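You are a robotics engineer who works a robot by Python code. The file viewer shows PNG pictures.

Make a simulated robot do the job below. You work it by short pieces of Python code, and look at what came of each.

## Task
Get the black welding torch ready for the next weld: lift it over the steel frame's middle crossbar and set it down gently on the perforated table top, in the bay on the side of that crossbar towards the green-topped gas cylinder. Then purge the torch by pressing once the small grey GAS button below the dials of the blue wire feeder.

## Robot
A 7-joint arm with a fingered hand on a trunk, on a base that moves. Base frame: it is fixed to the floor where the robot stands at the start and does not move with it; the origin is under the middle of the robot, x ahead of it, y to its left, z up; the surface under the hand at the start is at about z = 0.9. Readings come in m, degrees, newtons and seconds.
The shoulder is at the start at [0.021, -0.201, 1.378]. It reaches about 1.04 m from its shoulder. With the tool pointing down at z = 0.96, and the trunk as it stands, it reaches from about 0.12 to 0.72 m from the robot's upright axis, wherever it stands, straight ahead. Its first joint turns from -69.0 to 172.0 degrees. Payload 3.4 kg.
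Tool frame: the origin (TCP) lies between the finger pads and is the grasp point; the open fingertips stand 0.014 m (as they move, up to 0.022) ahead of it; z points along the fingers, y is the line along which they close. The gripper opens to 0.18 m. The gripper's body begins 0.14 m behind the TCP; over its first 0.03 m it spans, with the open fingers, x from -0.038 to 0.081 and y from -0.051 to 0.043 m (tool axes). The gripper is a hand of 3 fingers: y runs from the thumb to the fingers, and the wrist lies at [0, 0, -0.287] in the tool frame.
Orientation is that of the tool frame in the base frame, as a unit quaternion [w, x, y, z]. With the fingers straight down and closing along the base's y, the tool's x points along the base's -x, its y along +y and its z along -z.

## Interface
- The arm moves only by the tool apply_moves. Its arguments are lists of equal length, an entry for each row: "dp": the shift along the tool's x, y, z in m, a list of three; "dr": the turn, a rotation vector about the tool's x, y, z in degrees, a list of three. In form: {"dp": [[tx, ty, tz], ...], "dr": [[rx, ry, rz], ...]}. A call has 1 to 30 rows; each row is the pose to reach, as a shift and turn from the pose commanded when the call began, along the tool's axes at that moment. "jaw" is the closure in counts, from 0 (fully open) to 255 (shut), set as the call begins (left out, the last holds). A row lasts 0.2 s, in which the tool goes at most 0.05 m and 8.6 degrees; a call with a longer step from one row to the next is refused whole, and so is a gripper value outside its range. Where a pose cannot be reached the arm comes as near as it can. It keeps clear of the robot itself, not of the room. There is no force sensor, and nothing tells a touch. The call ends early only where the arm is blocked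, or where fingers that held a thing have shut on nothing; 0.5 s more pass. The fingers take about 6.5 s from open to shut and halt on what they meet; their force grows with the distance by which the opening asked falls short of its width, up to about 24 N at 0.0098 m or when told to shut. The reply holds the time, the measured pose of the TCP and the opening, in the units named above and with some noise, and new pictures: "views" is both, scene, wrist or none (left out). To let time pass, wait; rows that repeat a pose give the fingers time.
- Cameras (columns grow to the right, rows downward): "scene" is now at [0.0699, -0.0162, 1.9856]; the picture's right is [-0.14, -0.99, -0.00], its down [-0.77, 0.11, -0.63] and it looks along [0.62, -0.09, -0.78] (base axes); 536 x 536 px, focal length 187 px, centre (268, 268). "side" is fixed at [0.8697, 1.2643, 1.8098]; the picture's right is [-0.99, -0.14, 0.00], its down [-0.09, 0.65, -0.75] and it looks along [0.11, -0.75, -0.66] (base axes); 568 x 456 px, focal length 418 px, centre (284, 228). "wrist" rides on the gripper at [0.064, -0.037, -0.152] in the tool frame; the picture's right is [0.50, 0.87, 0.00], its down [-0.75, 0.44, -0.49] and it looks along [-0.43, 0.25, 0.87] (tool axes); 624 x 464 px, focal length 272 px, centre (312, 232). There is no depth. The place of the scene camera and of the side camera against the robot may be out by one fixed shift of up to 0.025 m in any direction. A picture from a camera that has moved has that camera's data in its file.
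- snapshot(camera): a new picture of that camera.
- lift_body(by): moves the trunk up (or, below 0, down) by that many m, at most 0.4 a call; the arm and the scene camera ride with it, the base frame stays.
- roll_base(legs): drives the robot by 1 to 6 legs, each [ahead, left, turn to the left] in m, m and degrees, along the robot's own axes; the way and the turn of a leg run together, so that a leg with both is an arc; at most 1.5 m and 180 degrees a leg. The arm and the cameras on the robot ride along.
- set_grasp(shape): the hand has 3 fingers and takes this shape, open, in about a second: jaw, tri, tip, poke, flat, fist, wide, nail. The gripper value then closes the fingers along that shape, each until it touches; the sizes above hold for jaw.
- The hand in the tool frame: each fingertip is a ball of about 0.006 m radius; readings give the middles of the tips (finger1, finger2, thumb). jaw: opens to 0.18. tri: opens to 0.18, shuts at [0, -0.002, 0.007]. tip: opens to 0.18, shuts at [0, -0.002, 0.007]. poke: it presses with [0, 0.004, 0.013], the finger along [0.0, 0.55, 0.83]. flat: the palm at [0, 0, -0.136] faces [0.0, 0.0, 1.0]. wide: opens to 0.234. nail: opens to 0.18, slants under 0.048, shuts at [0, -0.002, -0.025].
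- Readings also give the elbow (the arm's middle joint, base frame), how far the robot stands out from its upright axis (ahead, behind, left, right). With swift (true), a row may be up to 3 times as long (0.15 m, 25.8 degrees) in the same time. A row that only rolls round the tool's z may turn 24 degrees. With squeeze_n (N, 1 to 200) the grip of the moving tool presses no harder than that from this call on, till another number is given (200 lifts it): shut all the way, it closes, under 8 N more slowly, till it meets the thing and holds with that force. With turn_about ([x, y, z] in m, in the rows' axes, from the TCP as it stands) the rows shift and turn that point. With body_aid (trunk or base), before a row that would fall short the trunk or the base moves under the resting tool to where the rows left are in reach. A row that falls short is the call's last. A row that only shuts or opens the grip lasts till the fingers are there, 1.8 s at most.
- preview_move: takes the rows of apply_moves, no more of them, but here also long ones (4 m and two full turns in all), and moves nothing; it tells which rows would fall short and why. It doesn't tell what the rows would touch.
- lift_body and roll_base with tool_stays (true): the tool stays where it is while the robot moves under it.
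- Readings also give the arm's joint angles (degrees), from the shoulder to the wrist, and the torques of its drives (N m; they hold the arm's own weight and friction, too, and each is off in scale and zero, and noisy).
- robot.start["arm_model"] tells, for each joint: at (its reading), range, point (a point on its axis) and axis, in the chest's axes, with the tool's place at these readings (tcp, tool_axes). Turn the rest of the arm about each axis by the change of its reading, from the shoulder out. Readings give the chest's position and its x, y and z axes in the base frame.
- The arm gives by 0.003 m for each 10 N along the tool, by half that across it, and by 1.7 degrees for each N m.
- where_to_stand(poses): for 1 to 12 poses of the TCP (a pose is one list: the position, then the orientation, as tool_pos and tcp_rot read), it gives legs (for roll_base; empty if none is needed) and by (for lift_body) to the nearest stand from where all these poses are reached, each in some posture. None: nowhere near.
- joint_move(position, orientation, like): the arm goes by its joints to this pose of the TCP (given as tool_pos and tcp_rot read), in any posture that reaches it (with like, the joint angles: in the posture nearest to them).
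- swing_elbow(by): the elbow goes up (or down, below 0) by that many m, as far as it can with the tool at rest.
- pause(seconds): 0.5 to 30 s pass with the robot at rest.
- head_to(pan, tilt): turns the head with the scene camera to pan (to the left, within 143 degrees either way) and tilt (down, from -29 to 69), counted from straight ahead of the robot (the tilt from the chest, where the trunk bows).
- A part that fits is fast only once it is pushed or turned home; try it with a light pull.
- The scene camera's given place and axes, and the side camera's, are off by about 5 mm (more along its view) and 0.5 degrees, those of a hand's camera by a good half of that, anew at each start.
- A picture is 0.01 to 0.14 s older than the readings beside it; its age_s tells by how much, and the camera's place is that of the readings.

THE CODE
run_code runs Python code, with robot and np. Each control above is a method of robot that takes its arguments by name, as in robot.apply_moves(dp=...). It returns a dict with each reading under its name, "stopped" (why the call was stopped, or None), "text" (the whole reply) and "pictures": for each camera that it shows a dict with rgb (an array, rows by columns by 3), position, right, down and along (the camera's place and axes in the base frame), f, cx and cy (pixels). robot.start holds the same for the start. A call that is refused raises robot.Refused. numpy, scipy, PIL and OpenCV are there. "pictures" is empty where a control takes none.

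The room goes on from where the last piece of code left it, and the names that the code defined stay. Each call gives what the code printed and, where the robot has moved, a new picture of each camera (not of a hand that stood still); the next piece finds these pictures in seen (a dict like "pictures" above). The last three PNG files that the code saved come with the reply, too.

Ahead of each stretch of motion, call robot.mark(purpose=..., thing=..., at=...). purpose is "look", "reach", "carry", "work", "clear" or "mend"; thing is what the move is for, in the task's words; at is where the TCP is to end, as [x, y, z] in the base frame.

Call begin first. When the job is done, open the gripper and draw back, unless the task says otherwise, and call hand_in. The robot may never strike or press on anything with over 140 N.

Request:
begin()

```text
The code runs in /workdir/runs/start0.
t: 0.0
tool_pos: [0.4137, 0.1602, 1.3058]
tcp_rot: [0.001, 0.0, 1.0, 0.001]
width: 0.1798
shape: jaw
fingertips: [[0.0825, 0.0479, 0.0075], [-0.0836, 0.0476, 0.0071], [0.0001, -0.0959, 0.0072]]
joint angles: [122.9, 4.6, -88.8, 99.3, 122.7, -88.5, 4.6]
joint torques: [25.1, 4.14, 10.9, -5.89, -0.45, 0.08, -0.03]
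elbow: [0.3465, -0.1996, 1.5901]
trunk travel left (down, up): [-0.483, 0.059]
robot x, y, heading: [0.0029, 0.0001, 0.1]
stands out: [0.506, 0.255, 0.237, 0.274]
chest position: [0.0051, -0.0009, 1.377]
chest axes: [[1.0, 0.0, -0.0046], [0.0, 1.0, 0.0015], [0.0046, -0.0015, 1.0]]
head pan, tilt: [-8.1, 51.1]
at 0 s; pictures: scene, wrist, side
```

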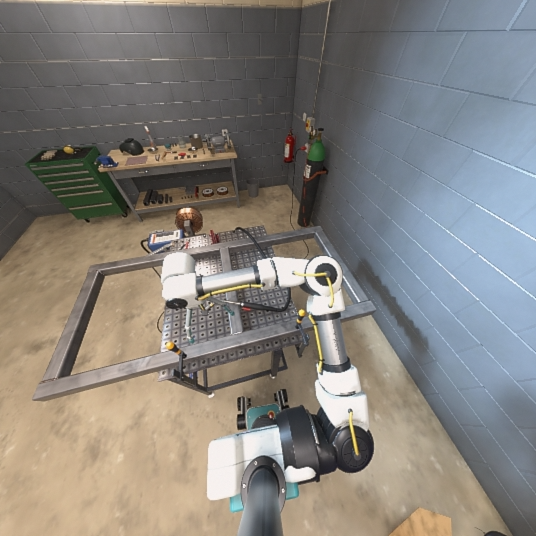

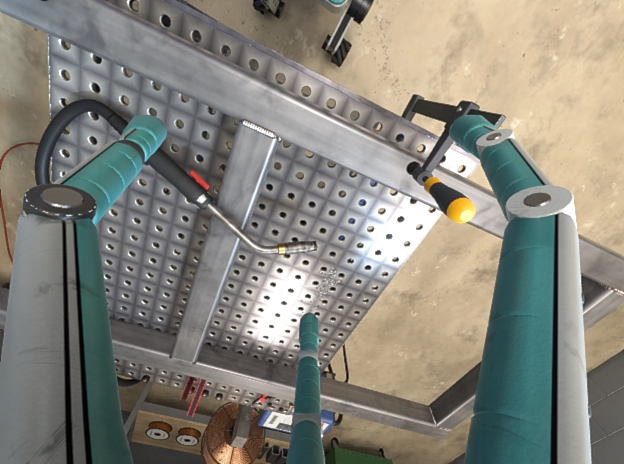

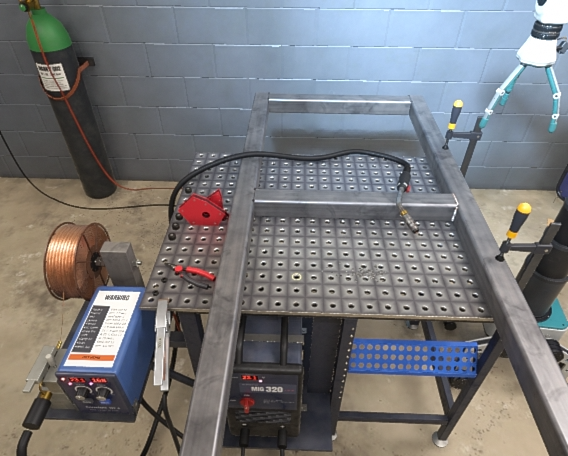

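```python
from PIL import Image
import numpy as np
S=robot.start
print(S.keys())
for k,p in S['pictures'].items():
    print(k,{a:(b if a!='rgb' else b.shape) for a,b in p.items()})
print(S['arm_model'])
def crop(p,box,sc,name):
    im=Image.fromarray(p['rgb']).crop(box); im=im.resize((int(im.width*sc),int(im.height*sc)),Image.BICUBIC); im.save(name)
P=S['pictures']
crop(P['scene'],(130,190,350,400),5,'a.png')
crop(P['side'],(160,80,540,340),3,'b.png')
crop(P['wrist'],(20,60,400,464),3,'c.png')
```

```text
dict_keys(['stopped', 'text', 't', 'tool_pos', 'tcp_rot', 'width', 'shape', 'fingertips', 'joint angles', 'joint torques', 'elbow', 'trunk travel left (down, up)', 'robot x, y, heading', 'stands out', 'chest position', 'chest axes', 'head pan, tilt', 'pictures', 'arm_model'])
scene {'position': array([ 0.0699, -0.0162,  1.9856]), 'right': array([-0.1415, -0.9899, -0.0011]), 'down': array([-0.7725,  0.1111, -0.6252]), 'along': array([ 0.6191, -0.0877, -0.7804]), 'f': 187.2, 'cx': 268.0, 'cy': 268.0, 'age_s': 0.022, 'rgb': (536, 536, 3)}
wrist {'position': array([0.35  , 0.1249, 1.4577]), 'right': array([-0.4989,  0.8667,  0.0012]), 'down': array([0.7546, 0.4337, 0.4925]), 'along': array([ 0.4263,  0.2466, -0.8703]), 'f': 271.7, 'cx': 312.0, 'cy': 232.0, 'age_s': 0.045, 'rgb': (464, 624, 3)}
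side {'position': array([0.8697, 1.2643, 1.8098]), 'right': array([-0.9899, -0.1419,  0.    ]), 'down': array([-0.0931,  0.6493, -0.7548]), 'along': array([ 0.1071, -0.7472, -0.6559]), 'f': 417.6, 'cx': 284.0, 'cy': 228.0, 'age_s': 0.1, 'rgb': (456, 568, 3)}
{'at': [122.86, 4.56, -88.82, 99.27, 122.73, -88.46, 4.61], 'range': [[-66.0, 170.0], [-23.0, 147.0], [-147.0, 147.0], [2.0, 144.0], [-164.0, 164.0], [-115.0, 115.0], [-172.0, 172.0]], 'point': [[0.0163, -0.124, 0.0008], [0.0163, -0.1989, 0.0009], [0.1128, -0.208, 0.0636], [0.3397, -0.1972, 0.2118], [0.3574, -0.0813, 0.226], [0.4042, 0.1647, 0.2194], [0.4045, 0.1646, 0.1644]], 'axis': [[0.0, -1.0, 0.0015], [0.5449, -0.0012, -0.8385], [0.8358, -0.0786, 0.5433], [-0.5462, -0.0194, 0.8375], [-0.0801, 0.9964, -0.0292], [0.9968, 0.0803, 0.0063], [0.0064, -0.0019, -1.0]], 'slides': [False, False, False, False, False, False, False], 'tcp': [0.406, 0.1642, -0.0678], 'tool_axes': [[-1.0, 0.0002, -0.0064], [0.0002, 1.0, -0.0018], [0.0064, -0.0019, -1.0]]}
at 0 s; pictures: a.png, b.png, c.png
```

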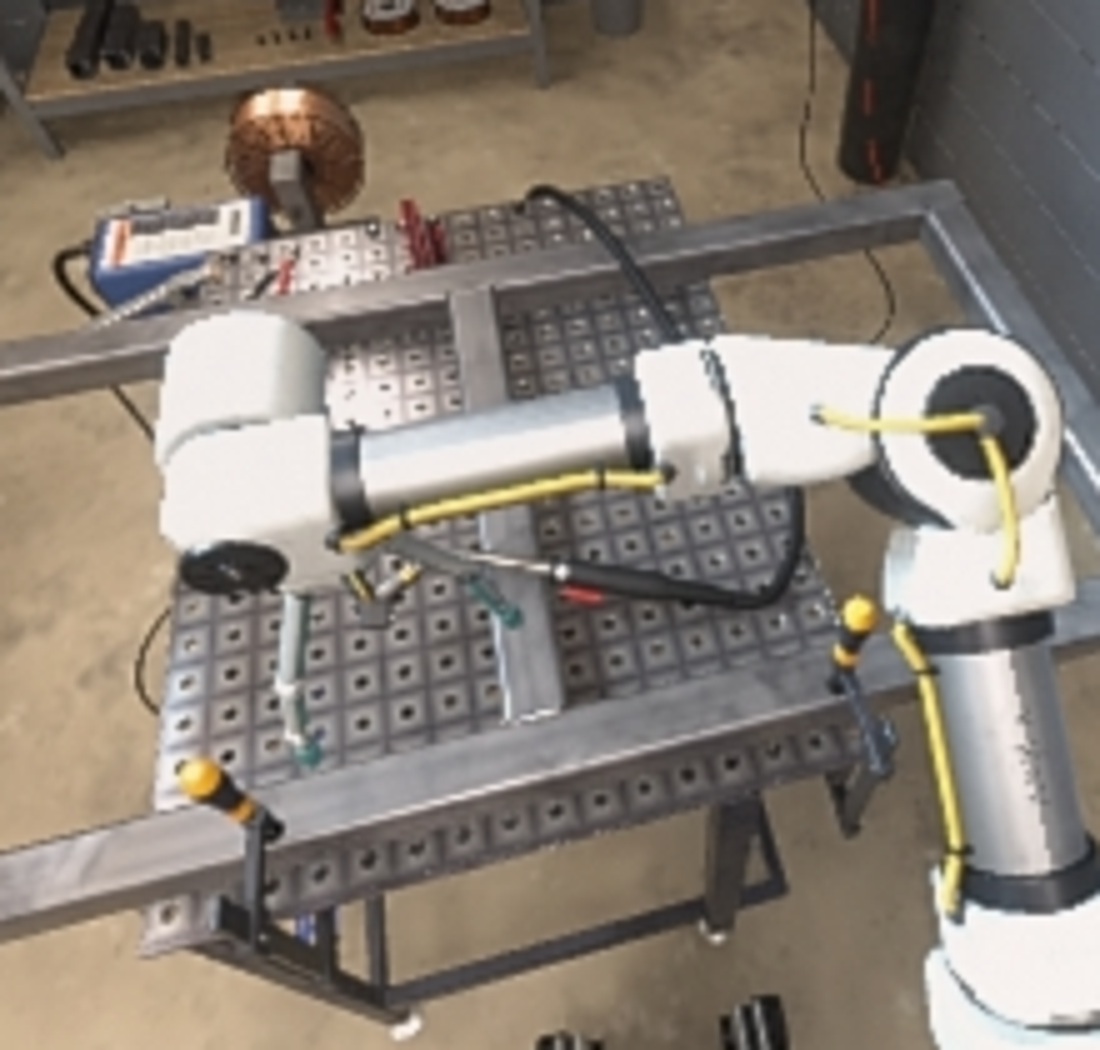

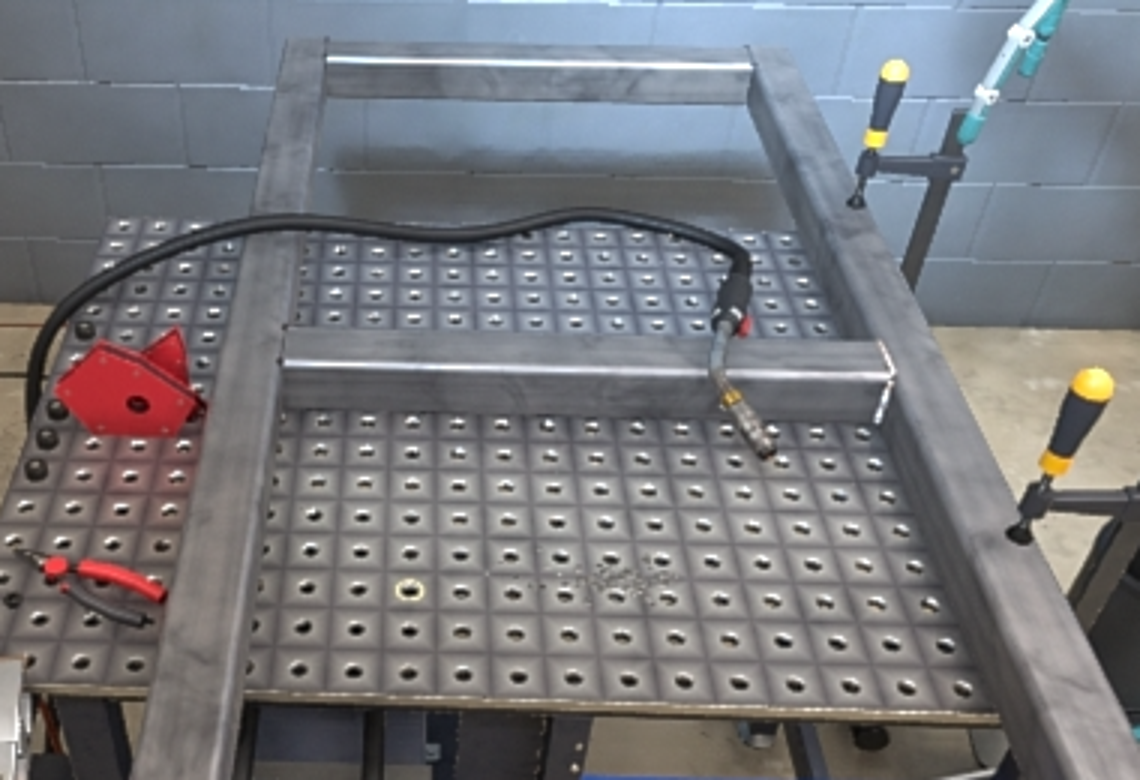

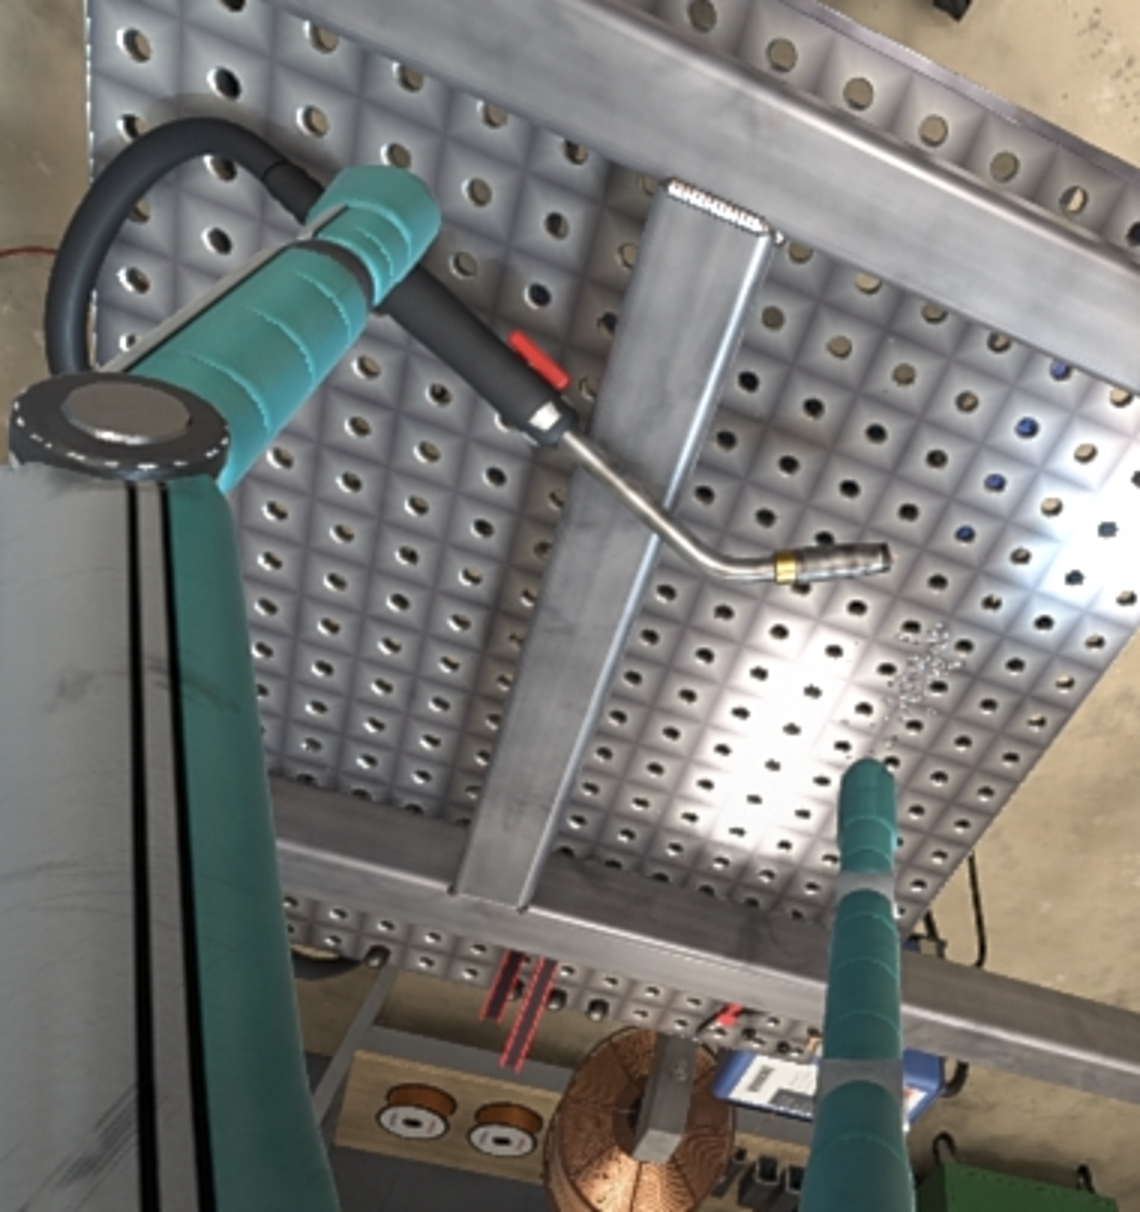

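```python
from scipy.spatial.transform import Rotation as R
np.set_printoptions(precision=4,suppress=True)
def ray(p,u,v):
    d=p['along']+p['right']*(u-p['cx'])/p['f']+p['down']*(v-p['cy'])/p['f']
    return p['position'],d/np.linalg.norm(d)
def onz(p,u,v,z):
    o,d=ray(p,u,v); return o+d*(z-o[2])/d[2]
def tri(*obs):
    A=np.zeros((3,3));b=np.zeros(3);rs=[ray(*o) for o in obs]
    for o,d in rs:
        M=np.eye(3)-np.outer(d,d);A+=M;b+=M@o
    x=np.linalg.solve(A,b)
    return x,[round(float(np.linalg.norm(np.cross(x-o,d))),4) for o,d in rs]
def proj(p,x):
    d=np.asarray(x)-p['position']; z=d@p['along']
    return np.array([p['cx']+p['f']*(d@p['right'])/z,p['cy']+p['f']*(d@p['down'])/z])
sc=lambda u,v:(P['scene'],130+u/5,190+v/5)
sd=lambda u,v:(P['side'],160+u/3,80+v/3)
wr=lambda u,v:(P['wrist'],20+u/3,60+v/3)
print('nozzle tip',tri(sd(768,452),wr(890,557)))
print('brass',tri(sd(731,397),wr(786,568)),tri(sd(731,397),wr(786,568),sc(410,572)))
print('handle front',tri(sd(727,324),wr(560,432),sc(555,572)))
print('trigger',tri(sd(745,325),wr(540,360),sc(582,596)))
print('weld +y end top',tri(sd(893,372),wr(768,228),sc(505,720)))
print('weld -y end top',tri(sd(882,342),wr(668,185),sc(560,712)))
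print('cross far +y top',tri(sd(283,362),wr(524,908),sc(450,293)))
print('cross far -y top',tri(sd(287,327),wr(455,890),sc(492,288)))
print('clamp1 top',tri(sd(1093,380),(P['wrist'],461,210),sc(200,778)))
print('clamp2 top',tri(sd(895,68),sc(859,612)))
crop(P['side'],(0,200,220,456),5,'a.png')
crop(P['side'],(50,350,130,430),12,'b.png')
crop(P['wrist'],(20,80,340,280),4,'c.png')
```

```text
nozzle tip (array([0.609 , 0.2823, 0.9839]), [0.0036, 0.0036])
brass (array([0.6434, 0.2206, 1.    ]), [0.0044, 0.0044]) (array([0.6388, 0.2267, 1.0008]), [0.0106, 0.0045, 0.013])
handle front (array([0.6285, 0.061 , 0.9786]), [0.0087, 0.0063, 0.0139])
trigger (array([0.6014, 0.0312, 0.9585]), [0.0096, 0.0064, 0.0137])
weld +y end top (array([0.4551, 0.1218, 0.9764]), [0.0089, 0.0069, 0.0126])
weld -y end top (array([0.4587, 0.0638, 0.9748]), [0.0073, 0.0073, 0.0134])
cross far +y top (array([1.1178, 0.1943, 0.9733]), [0.0052, 0.0075, 0.0103])
cross far -y top (array([1.124 , 0.1309, 0.9727]), [0.0077, 0.0076, 0.0123])
clamp1 top (array([0.378 , 0.3573, 1.1549]), [0.009, 0.004, 0.0125])
clamp2 top (array([ 0.4442, -0.2347,  1.1607]), [0.01, 0.01])
at 0 s; pictures: a.png, b.png, c.png
```

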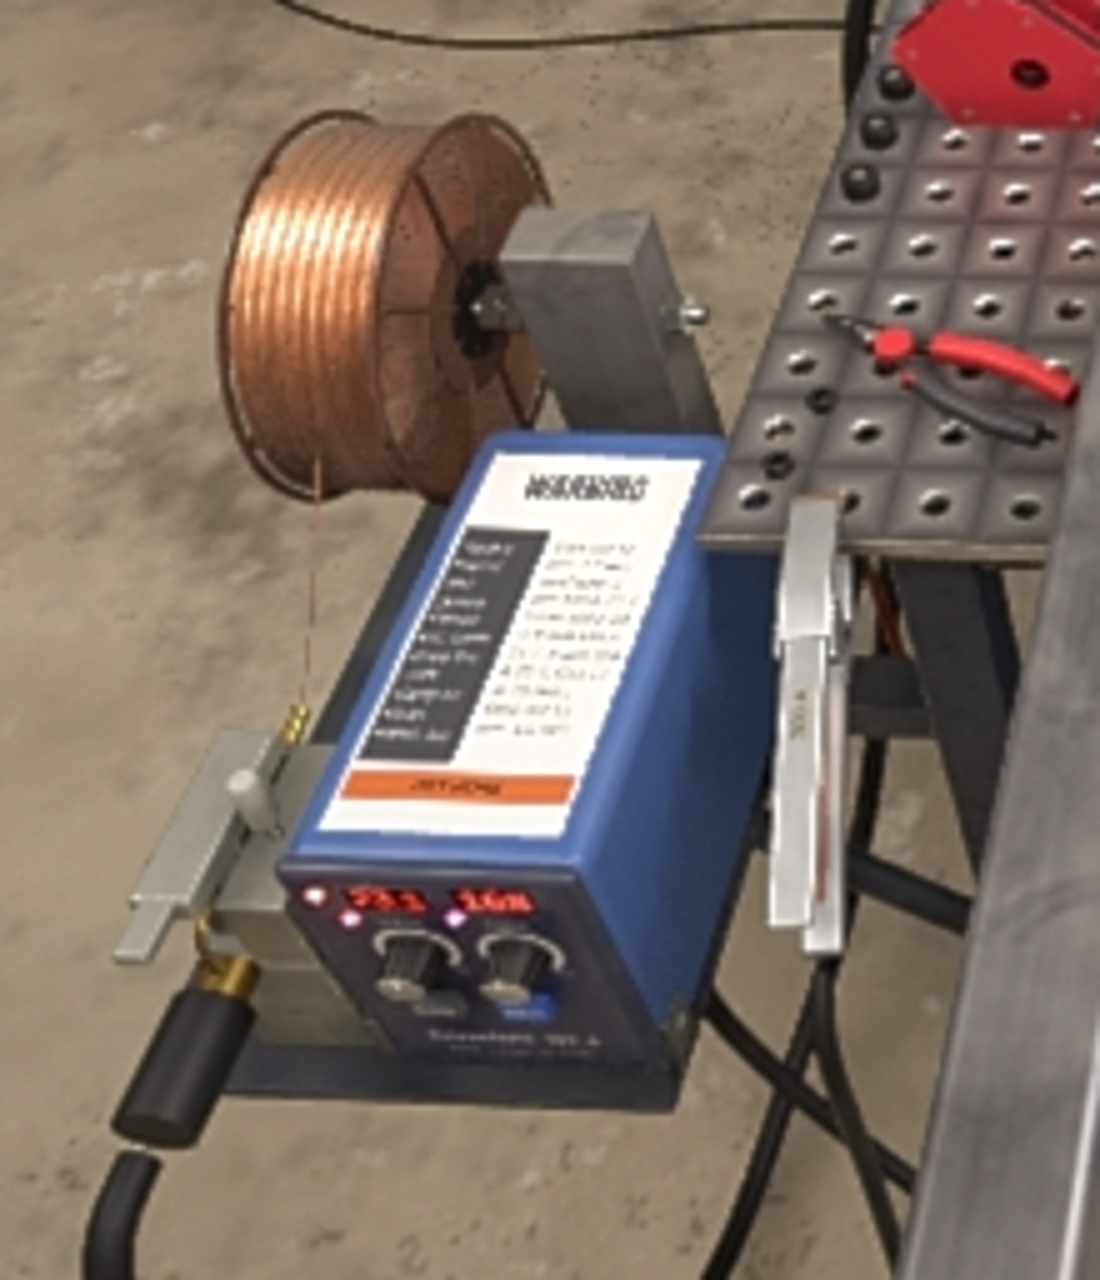

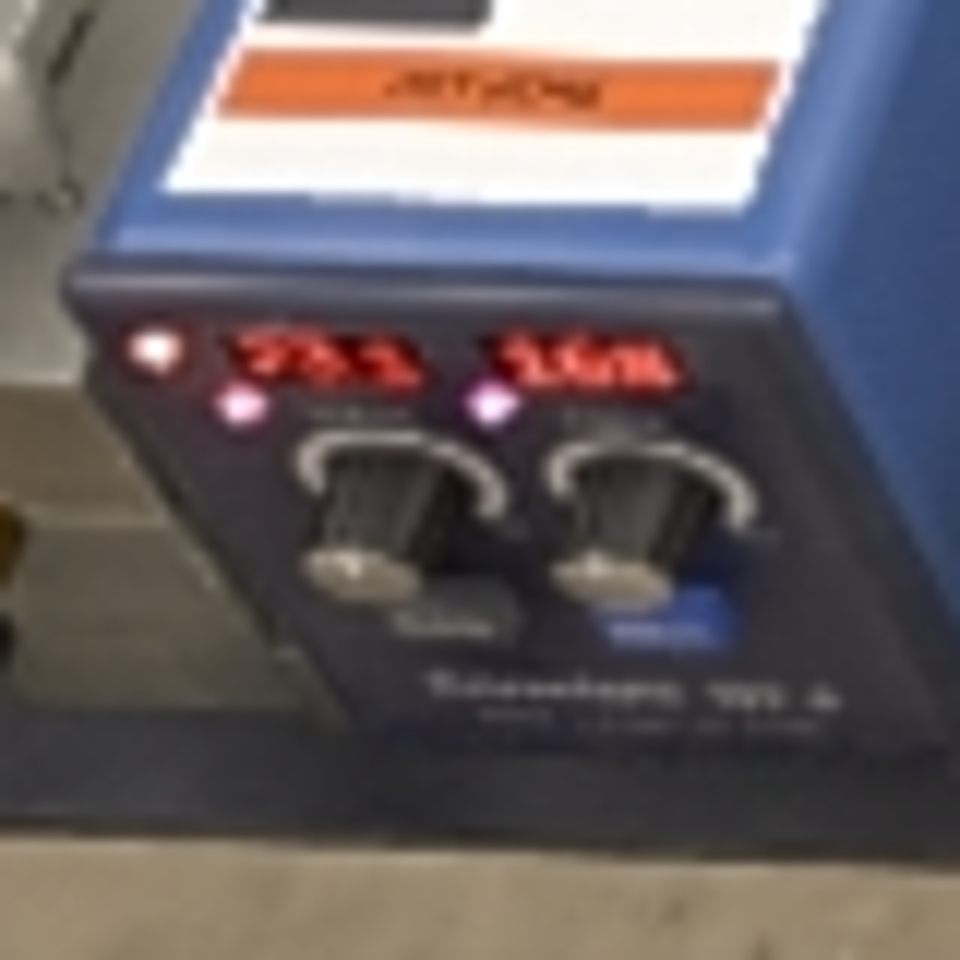

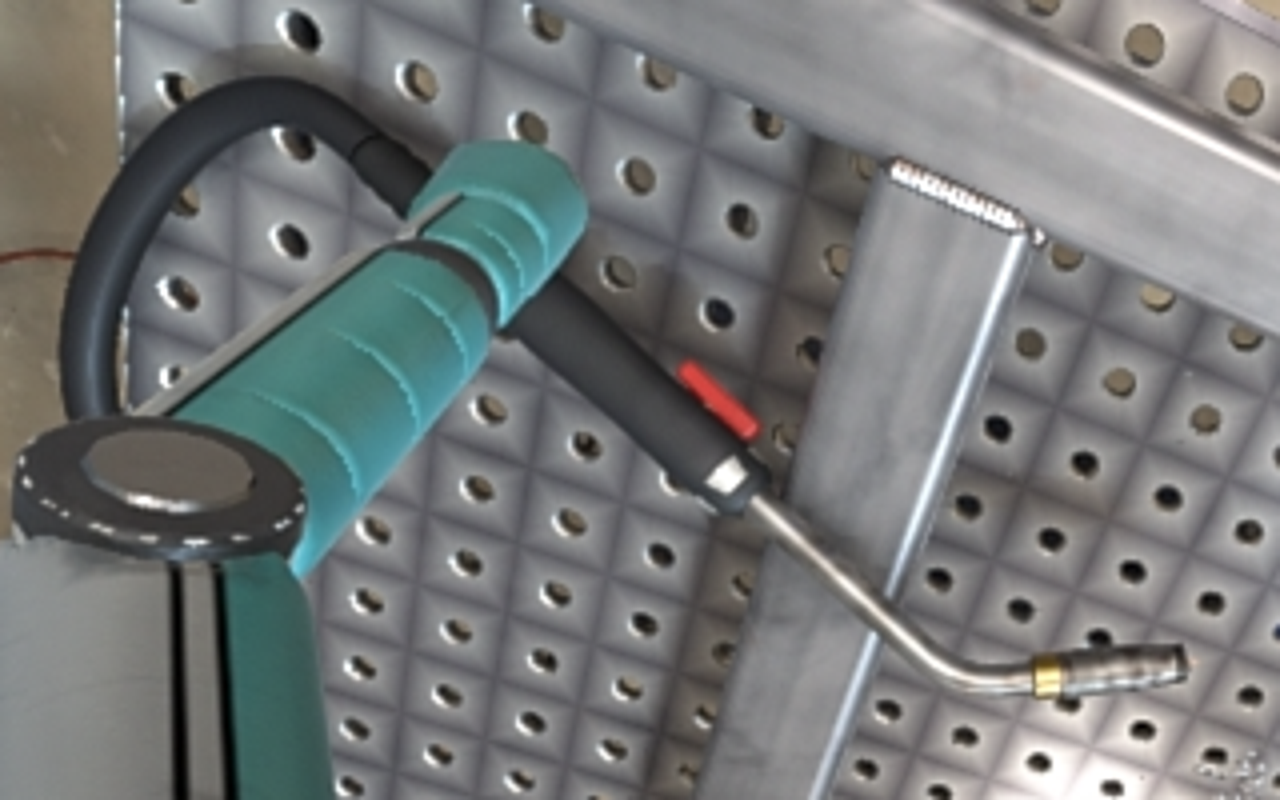

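```python
import cv2
def ortho(p,z,x0=0.2,x1=1.6,y0=-0.6,y1=0.8,res=0.00125,grid=0.1):
    xs=np.arange(x1,x0,-res);ys=np.arange(y1,y0,-res)
    X,Y=np.meshgrid(xs,ys,indexing='ij')
    D=np.stack([X,Y,np.full_like(X,z)],-1)-p['position']
    Z=D@p['along']
    U=(p['cx']+p['f']*(D@p['right'])/Z-0.5).astype(np.float32);V=(p['cy']+p['f']*(D@p['down'])/Z-0.5).astype(np.float32)
    U[Z<0]=-1
    im=cv2.remap(np.ascontiguousarray(p['rgb']),U,V,cv2.INTER_CUBIC)
    if grid:
        for x in np.arange(np.ceil(x0/grid)*grid,x1,grid):
            r=int((x1-x)/res);cv2.line(im,(0,r),(im.shape[1],r),(0,255,0),1);cv2.putText(im,'%.2f'%x,(2,r-2),0,0.45,(255,255,0),1)
        for y in np.arange(np.ceil(y0/grid)*grid,y1,grid):
            c=int((y1-y)/res);cv2.line(im,(c,0),(c,im.shape[0]),(0,255,0),1);cv2.putText(im,'%.2f'%y,(c+2,12),0,0.45,(255,255,0),1)
    return im
for k,n in zip(['wrist','side','scene'],'abc'):
    Image.fromarray(ortho(P[k],0.9)).save(n+'.png')
```

```text
at 0 s; pictures: a.png, b.png, c.png
```

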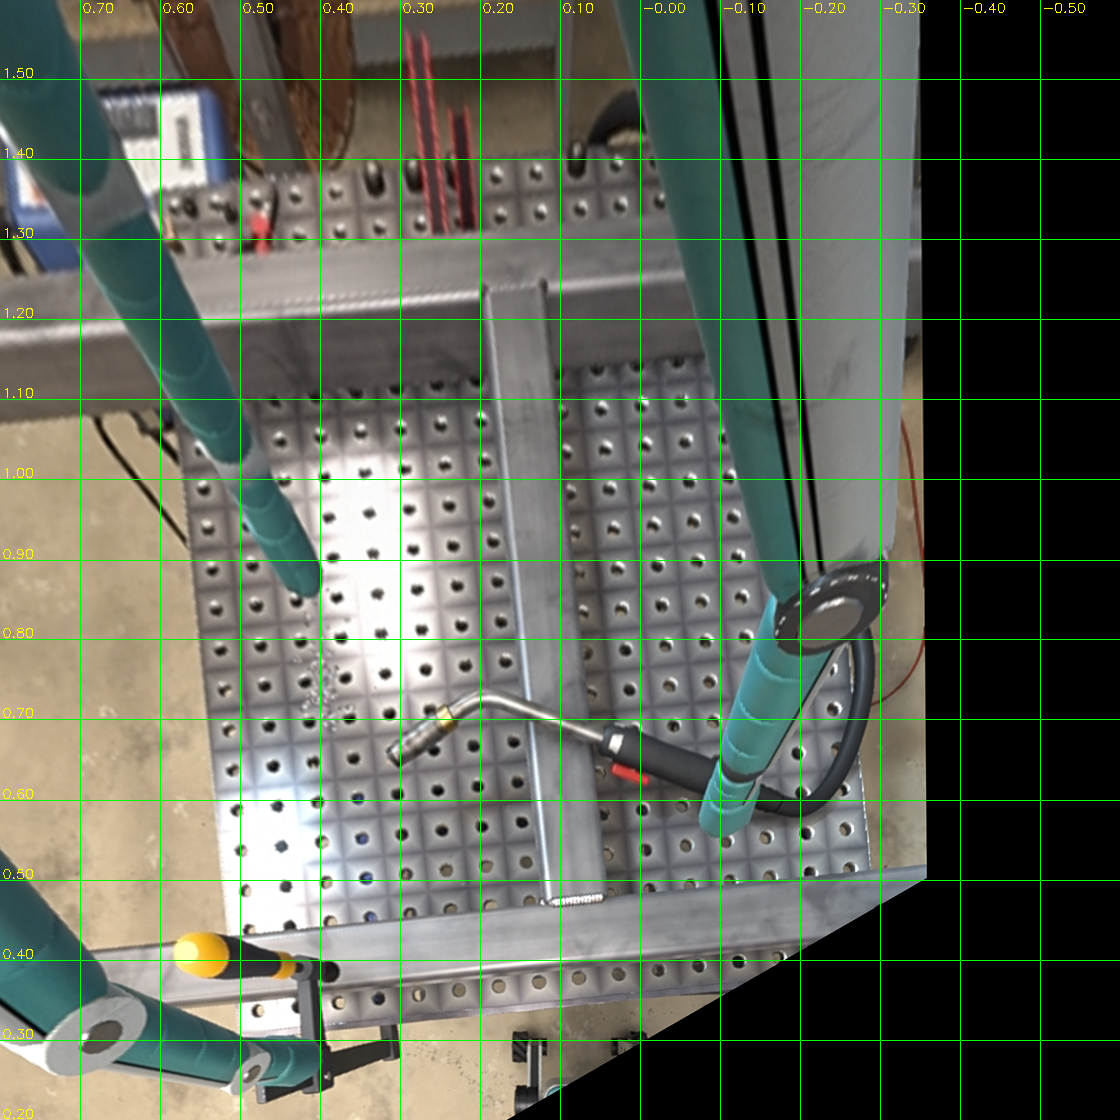

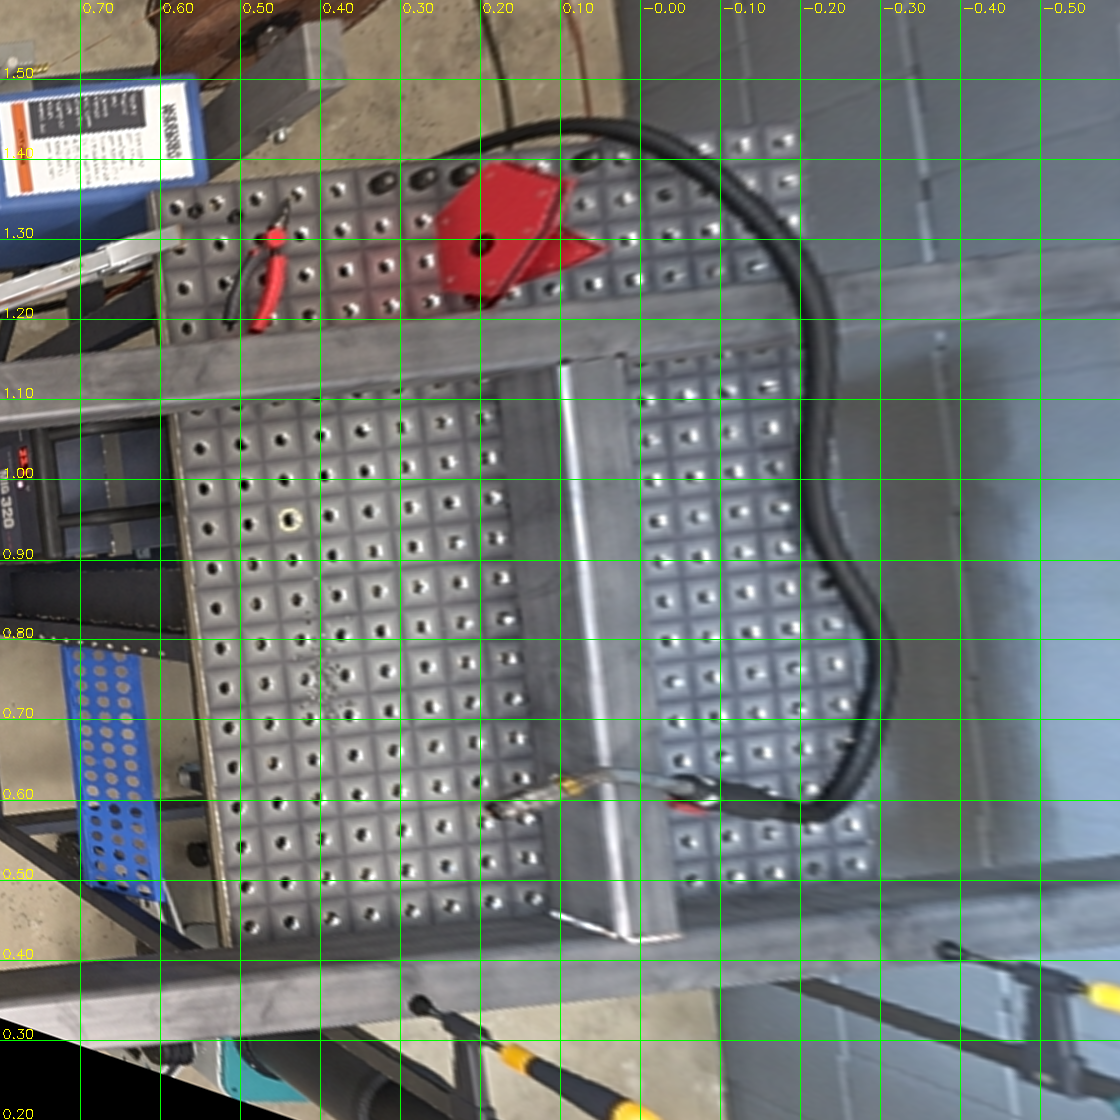

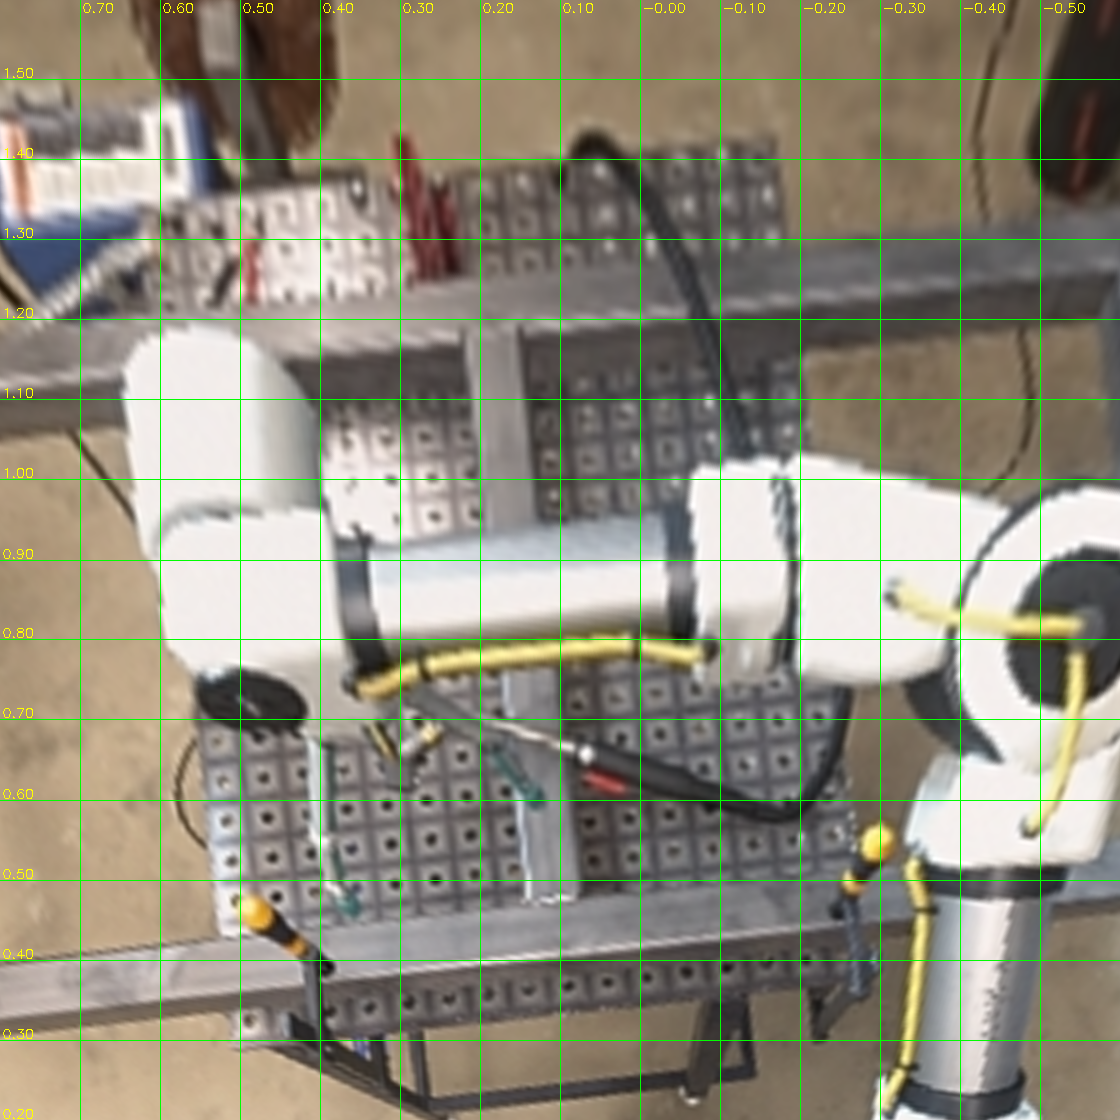

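```python
from scipy.optimize import least_squares
from scipy import ndimage as ndi
# hole picks from the ortho pictures (col,row) -> grid index (i along x, j along -y)
def o2w(c,r,z=0.9): return np.array([1.6-r*0.00125,0.8-c*0.00125,z])
picks={'wrist':[((258,1010),(0,0)),((418,995),(0,4)),((578,978),(0,8)),((739,961),(0,12)),((241,850),(4,0)),((402,835),(4,4)),((522,823),(4,7)),((686,846),(3,11)),((846,829),(3,15)),((835,709),(6,15)),((665,645),(8,11)),((220,650),(9,0)),((381,633),(9,4)),((204,489),(13,0)),((441,423),(14,6)),((642,405),(14,11)),((689,481),(12,12)),((498,175),(20,8)),((618,164),(20,11)),((295,193),(20,3))],
'side':[((250,927),(2,0)),((241,847),(4,0)),((401,831),(4,4)),((494,902),(2,6)),((688,841),(3,11)),((851,825),(3,15)),((839,704),(6,15)),((668,640),(8,11)),((220,648),(9,0)),((382,631),(9,4)),((204,488),(13,0)),((443,423),(14,6)),((643,400),(14,11)),((693,476),(12,12)),((177,207),(20,0)),((297,194),(20,3)),((783,140),(20,15)),((766,386),(14,14))]}
def gridpt(T,i,j):
    x0,y0,z,a=T
    ex=np.array([np.cos(a),np.sin(a),0]);ey=np.array([-np.sin(a),np.cos(a),0])
    return np.array([x0,y0,z])+0.05*i*ex-0.05*j*ey
def adj(p,d):
    q=dict(p);Rm=R.from_rotvec(d[3:]).as_matrix()
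    q['position']=p['position']+d[:3]
    for k in('right','down','along'):q[k]=Rm@p[k]
    return q
obs={k:[(proj(P[k],o2w(*cr)),ij) for cr,ij in v] for k,v in picks.items()}
def res(x):
    T=x[:4];r=[]
    for k,d in(('wrist',x[4:10]),('side',x[10:16])):
        q=adj(P[k],d)
        for uv,ij in obs[k]: r+=list((proj(q,gridpt(T,*ij))-uv)/0.5)
    r+=list(x[4:7]/0.003)+list(x[7:10]/0.005)+list(x[10:13]/0.015)+list(x[13:16]/0.009)
    return np.array(r)
x0=np.r_[0.337,0.477,0.9,0.1,np.zeros(12)]
f=least_squares(res,x0);print(f.x,np.degrees(f.x[3]),np.sqrt(np.mean(f.fun**2)))
T=f.x[:4];W=adj(P['wrist'],f.x[4:10]);SD=adj(P['side'],f.x[10:16]);dside=f.x[10:16].copy()
sd=lambda u,v:(SD,160+u/3,80+v/3)
wr=lambda u,v:(W,20+u/3,60+v/3)
for n,a,b in[('tip',(768,452),(890,557)),('brass',(731,397),(786,568)),('hfront',(727,324),(560,432)),('trig',(745,325),(555,375)),('weld+',(893,372),(768,228)),('weld-',(882,342),(668,185)),('far+',(283,362),(524,908)),('far-',(287,327),(455,890))]:
    print(n,tri(sd(*a),wr(*b)))
crop(P['side'],(370,140,450,240),11,'a.png')
crop(P['wrist'],(90,90,230,220),8,'b.png')
for n,uv in [('wheelL',(244,398)),('wheelR',(282,390)),('legL',(211,396)),('legR',(275,377)),('cart',(87,222)),('cart2',(128,216)),('bench',(141,221)),('bench2',(238,206))]:
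    print(n,onz(P['scene'],*uv,0.02))
for n,uv in [('frame near L',(33,400)),('frame far L',(90,265)),('frame far R',(320,226)),('frame near R',(376,311))]:
    print(n,onz(P['scene'],*uv,0.975))
```

```text
[ 0.3352  0.4752  0.9032  0.1032 -0.      0.0004 -0.0001 -0.001   0.0017
  0.0018  0.0004 -0.0108  0.0027  0.0056  0.0059 -0.0036] 5.915058187543648 0.5312795121559334
tip (array([0.6038, 0.2818, 0.9877]), [0.002, 0.002])
brass (array([0.6379, 0.2208, 1.0038]), [0.0028, 0.0028])
hfront (array([0.6285, 0.0564, 0.9815]), [0.0005, 0.0005])
trig (array([0.6029, 0.0375, 0.9675]), [0.0014, 0.0014])
weld+ (array([0.4539, 0.1147, 0.9766]), [0.0009, 0.0009])
weld- (array([0.4587, 0.0582, 0.9766]), [0.0017, 0.0017])
far+ (array([1.1132, 0.188 , 0.9736]), [0.0004, 0.0004])
far- (array([1.1206, 0.1246, 0.9736]), [0.0003, 0.0003])
wheelL [0.233  0.1721 0.02  ]
wheelR [ 0.2438 -0.164   0.02  ]
legL [0.288  0.4553 0.02  ]
legR [ 0.3516 -0.1193  0.02  ]
cart [3.0408 2.6292 0.02  ]
cart2 [3.1177 2.0008 0.02  ]
bench [2.9394 1.7388 0.02  ]
bench2 [3.1482 0.1009 0.02  ]
frame near L [0.2787 1.0055 0.975 ]
frame far L [1.0762 1.1027 0.975 ]
frame far R [ 1.2583 -0.6278  0.975 ]
frame near R [ 0.4634 -0.7083  0.975 ]
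at 0 s; pictures: a.png, b.png
```

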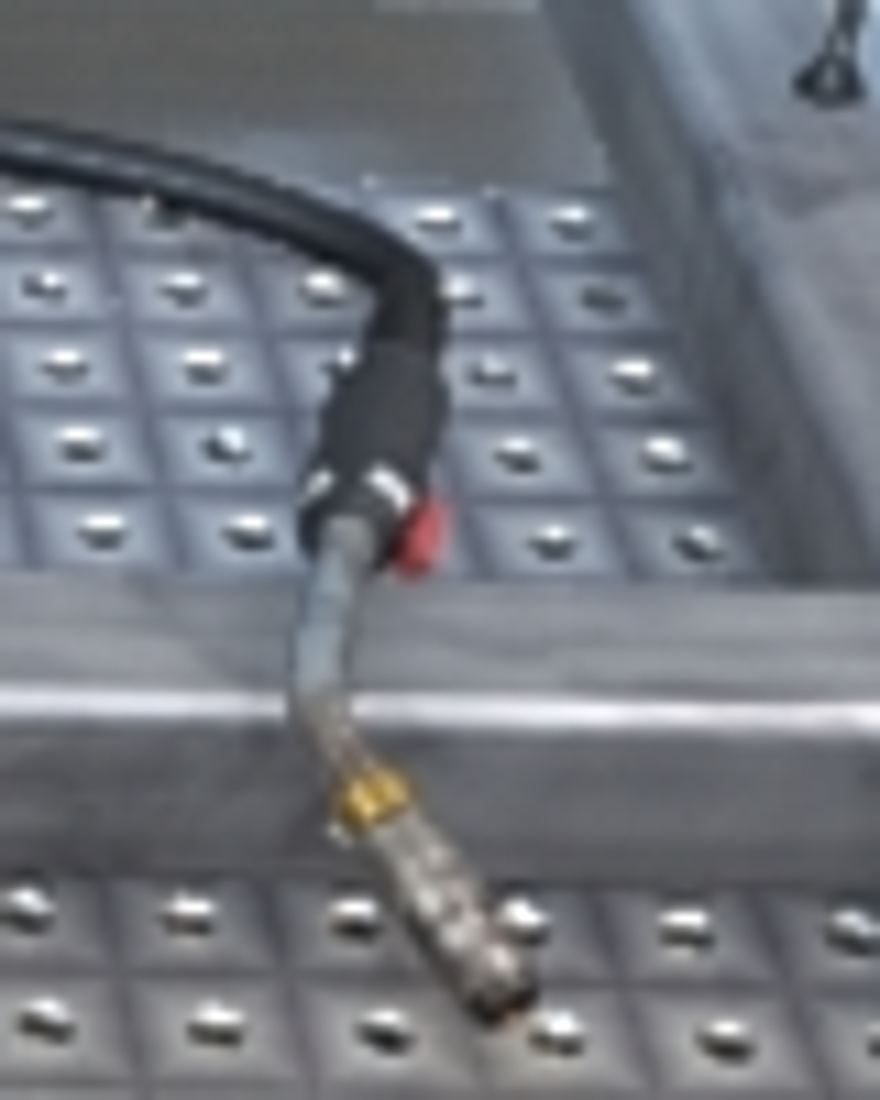

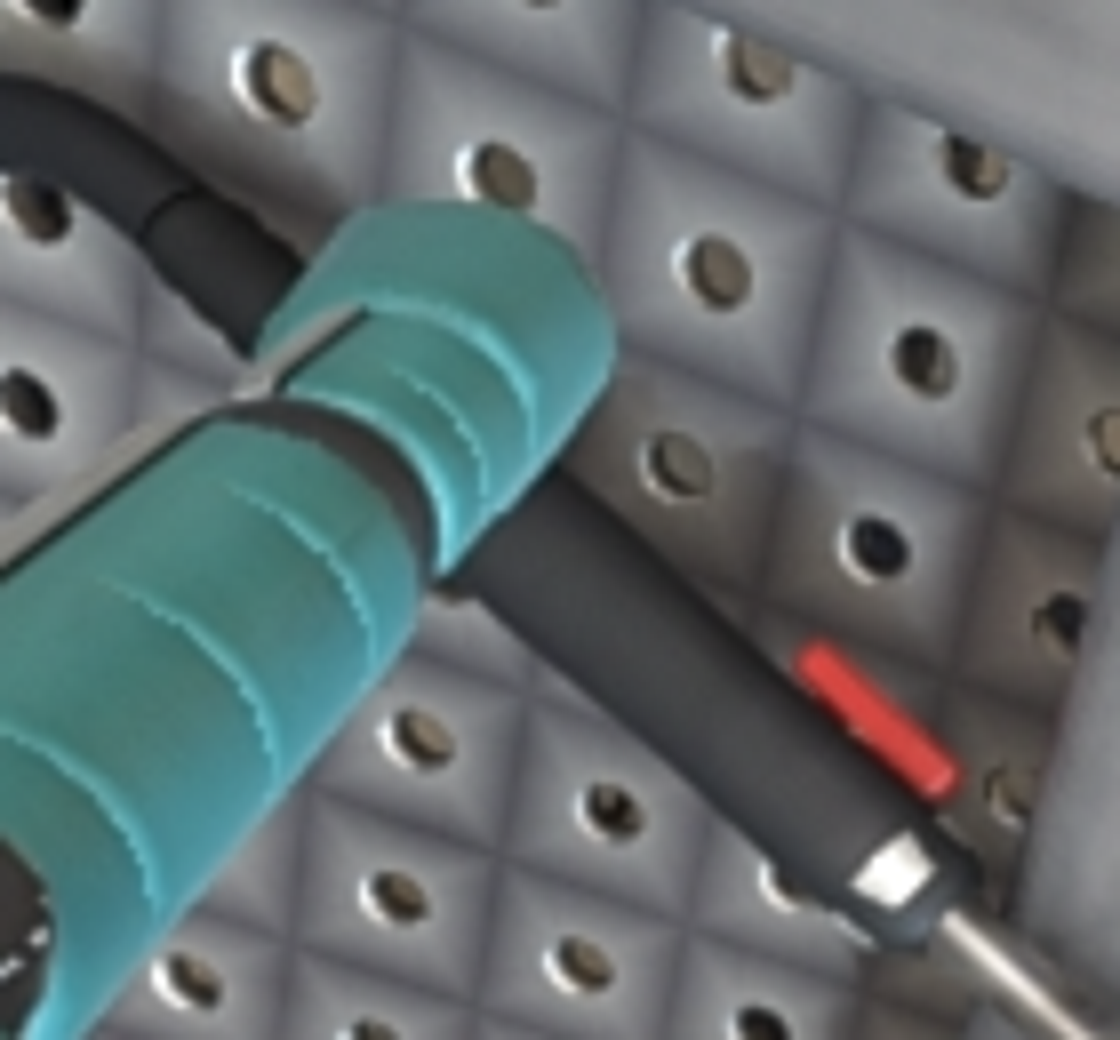

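```python
sa=lambda u,v:(SD,370+u/11,140+v/11)
wb=lambda u,v:(W,90+u/8,90+v/8)
front,e=tri(sa(345,528),wb(940,915));print('front',front,e)
tail,e=tri(sa(410,300),wb(165,215));print('tail',tail,e)
bend,e=tri(sa(318,690),wr(715,567));print('bend',bend,e)
tip,e=tri(sa(505,1000),wr(890,557));print('tip',tip,e)
ax=(front-tail);print(np.linalg.norm(ax));ax/=np.linalg.norm(ax);print(ax,np.degrees(np.arctan2(ax[1],ax[0])),np.degrees(np.arcsin(ax[2])))
def on_axis(o3,p0,a):
    o,d=ray(*o3);s=np.linalg.lstsq(np.c_[a,-d],o-p0,rcond=None)[0];n=np.cross(a,d);n/=np.linalg.norm(n);return s[0],(o-p0)@n
for uv in [(560,470),(470,590),(770,665),(675,770),(810,655),(945,785),(300,265),(250,350)]:
    print(uv,on_axis(wb(*uv),front,ax))
# scene camera fit
sp=[((249,1021),(0,0)),((450,1000),(0,5)),((687,972),(0,11)),((231,857),(4,0)),((392,841),(4,4)),((675,849),(3,11)),((822,757),(5,15)),((221,737),(7,0)),((767,153),(20,15)),((429,437),(14,6)),((708,402),(14,13))]
so=[(proj(P['scene'],o2w(*cr)),ij) for cr,ij in sp]
g=least_squares(lambda d:np.r_[np.concatenate([(proj(adj(P['scene'],d),gridpt(T,*ij))-uv)/0.4 for uv,ij in so]),d[:3]/0.015,d[3:]/0.009],np.zeros(6))
print(g.x,np.sqrt(np.mean(g.fun**2)));dscene=g.x;SC=adj(P['scene'],dscene)
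# cable: match side curve against scene/wrist points
sc=lambda u,v:(SC,130+u/5,190+v/5)
curve=np.array([(742,262),(730,243),(690,228),(640,218),(590,214),(540,221),(490,233),(440,235),(380,229),(320,222),(270,221),(200,236),(130,265),(70,305),(42,350),(35,410)],float)
cc=np.concatenate([np.linspace(a,b,20) for a,b in zip(curve[:-1],curve[1:])])
for o in [wr(200,137),wr(130,168),wr(85,230),wr(66,320),sc(795,500),sc(675,335),sc(625,262),sc(580,210),sc(545,192)]:
    b=min((tri(o,sd(*c)) for c in cc),key=lambda t:t[1][0]);print('cable',b)
```

```text
front [0.6305 0.0571 0.9804] [0.0009, 0.0009]
tail [ 0.5836 -0.1593  0.9285] [0.0008, 0.0008]
bend [0.653  0.1801 1.0105] [0.0002, 0.0002]
tip [0.604  0.2821 0.987 ] [0.0019, 0.0019]
0.2274050450309428
[0.2063 0.9515 0.2283] 77.76406052246477 13.195990993847948
(560, 470) (np.float64(-0.13081498034451228), np.float64(0.01808668143531767))
(470, 590) (np.float64(-0.12435919185744468), np.float64(-0.01586576695604412))
(770, 665) (np.float64(-0.06756318398142126), np.float64(0.01747271524088555))
(675, 770) (np.float64(-0.06487430812256051), np.float64(-0.015199842503603627))
(810, 655) (np.float64(-0.06286740583092493), np.float64(0.02549855273342284))
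(945, 785) (np.float64(-0.020261702967686545), np.float64(0.024362321817470875))
(300, 265) (np.float64(-0.20083566215041385), np.float64(0.012756027911994719))
(250, 350) (np.float64(-0.19399752203016213), np.float64(-0.00884021900214664))
[ 0.0111 -0.0114  0.0014 -0.0004  0.0028 -0.0019] 0.8662606171397162
cable (array([ 0.589 , -0.2044,  0.9194]), [0.0001, 0.0001])
cable (array([ 0.6278, -0.2377,  0.9207]), [0.0002, 0.0002])
cable (array([ 0.6818, -0.2587,  0.9196]), [0.0004, 0.0004])
cable (array([ 0.7522, -0.2651,  0.9196]), [0.0001, 0.0001])
cable (array([ 0.7142, -0.2598,  0.9231]), [0.0007, 0.0007])
cable (array([ 1.0083, -0.1391,  0.947 ]), [0.0002, 0.0002])
cable (array([ 1.1308, -0.0788,  0.9881]), [0.0001, 0.0001])
cable (array([ 1.2554, -0.0192,  0.9929]), [0.0001, 0.0001])
cable (array([1.4223, 0.0399, 0.9004]), [0.0, 0.0])
at 0 s; pictures: none, as the robot has not moved
```

```python
from scipy.spatial.transform import Slerp
def q2R(q): return R.from_quat([q[1],q[2],q[3],q[0]])
def R2q(r): q=r.as_quat(); return [float(q[3]),float(q[0]),float(q[1]),float(q[2])]
def unit(v): v=np.asarray(v,float); return v/np.linalg.norm(v)
cur=[np.array(S['tool_pos']),q2R(S['tcp_rot'])]
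def rows(poses,base=None):
    p0,R0=base or cur
    return dict(dp=[R0.inv().apply(p-p0).tolist() for p,_ in poses],dr=[np.degrees((R0.inv()*r).as_rotvec()).tolist() for _,r in poses])
l=unit(np.cross([0,0,1],ax));u=np.cross(ax,l)
v=tip-front;print('tip in torch axes',v@ax,v@l,v@u, 'bend',(bend-front)@ax,(bend-front)@l,(bend-front)@u)
ro=np.radians(23)
zt=-(np.cos(ro)*u+np.sin(ro)*l);xt=ax;yt=np.cross(zt,xt)
Rg=R.from_matrix(np.c_[xt,yt,zt]);print(Rg.as_matrix())
H=front-0.092*ax
G=H+0.008*yt
pre=G-0.09*zt
a2=np.array([np.cos(np.radians(20)),np.sin(np.radians(20)),0]);z2=np.array([0,0,-1.]);Rp=R.from_matrix(np.c_[a2,np.cross(z2,a2),z2])
Hp=np.array([0.655,-0.17,0.922])+0.135*a2
print(G,pre,Hp)
r=robot.preview_move(**rows([(pre,Rg),(G,Rg),(G+[0,0,0.07],Rg),(Hp+[0,0,0.08],Rp),(Hp,Rp)]));print(r['text'])
```

```text
tip in torch axes 0.21010174487126515 0.0735917656632906 -0.04250546716410914 bend 0.12849644540291122 0.004077875118753989 0.0007737249020703707
[[ 0.2063  0.8807  0.4264]
 [ 0.9515 -0.2823  0.1226]
 [ 0.2283  0.3804 -0.8962]]
[ 0.6186 -0.0327  0.9625] [ 0.5802 -0.0437  1.0431] [ 0.7819 -0.1238  0.922 ]
would fall short: row 4, 5 (row 4: the arm is stretched; short by 0.01 m and 3.0 degrees; the last pose is in reach with the trunk moved by -0.15 m; with body_aid the robot looks for a place from which the rows are in reach)
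fingertips at the last pose, as now bent (base frame): [[0.874, -0.14, 0.916], [0.718, -0.197, 0.917], [0.747, -0.033, 0.916]]
at 0 s; pictures: scene, wrist, side
```

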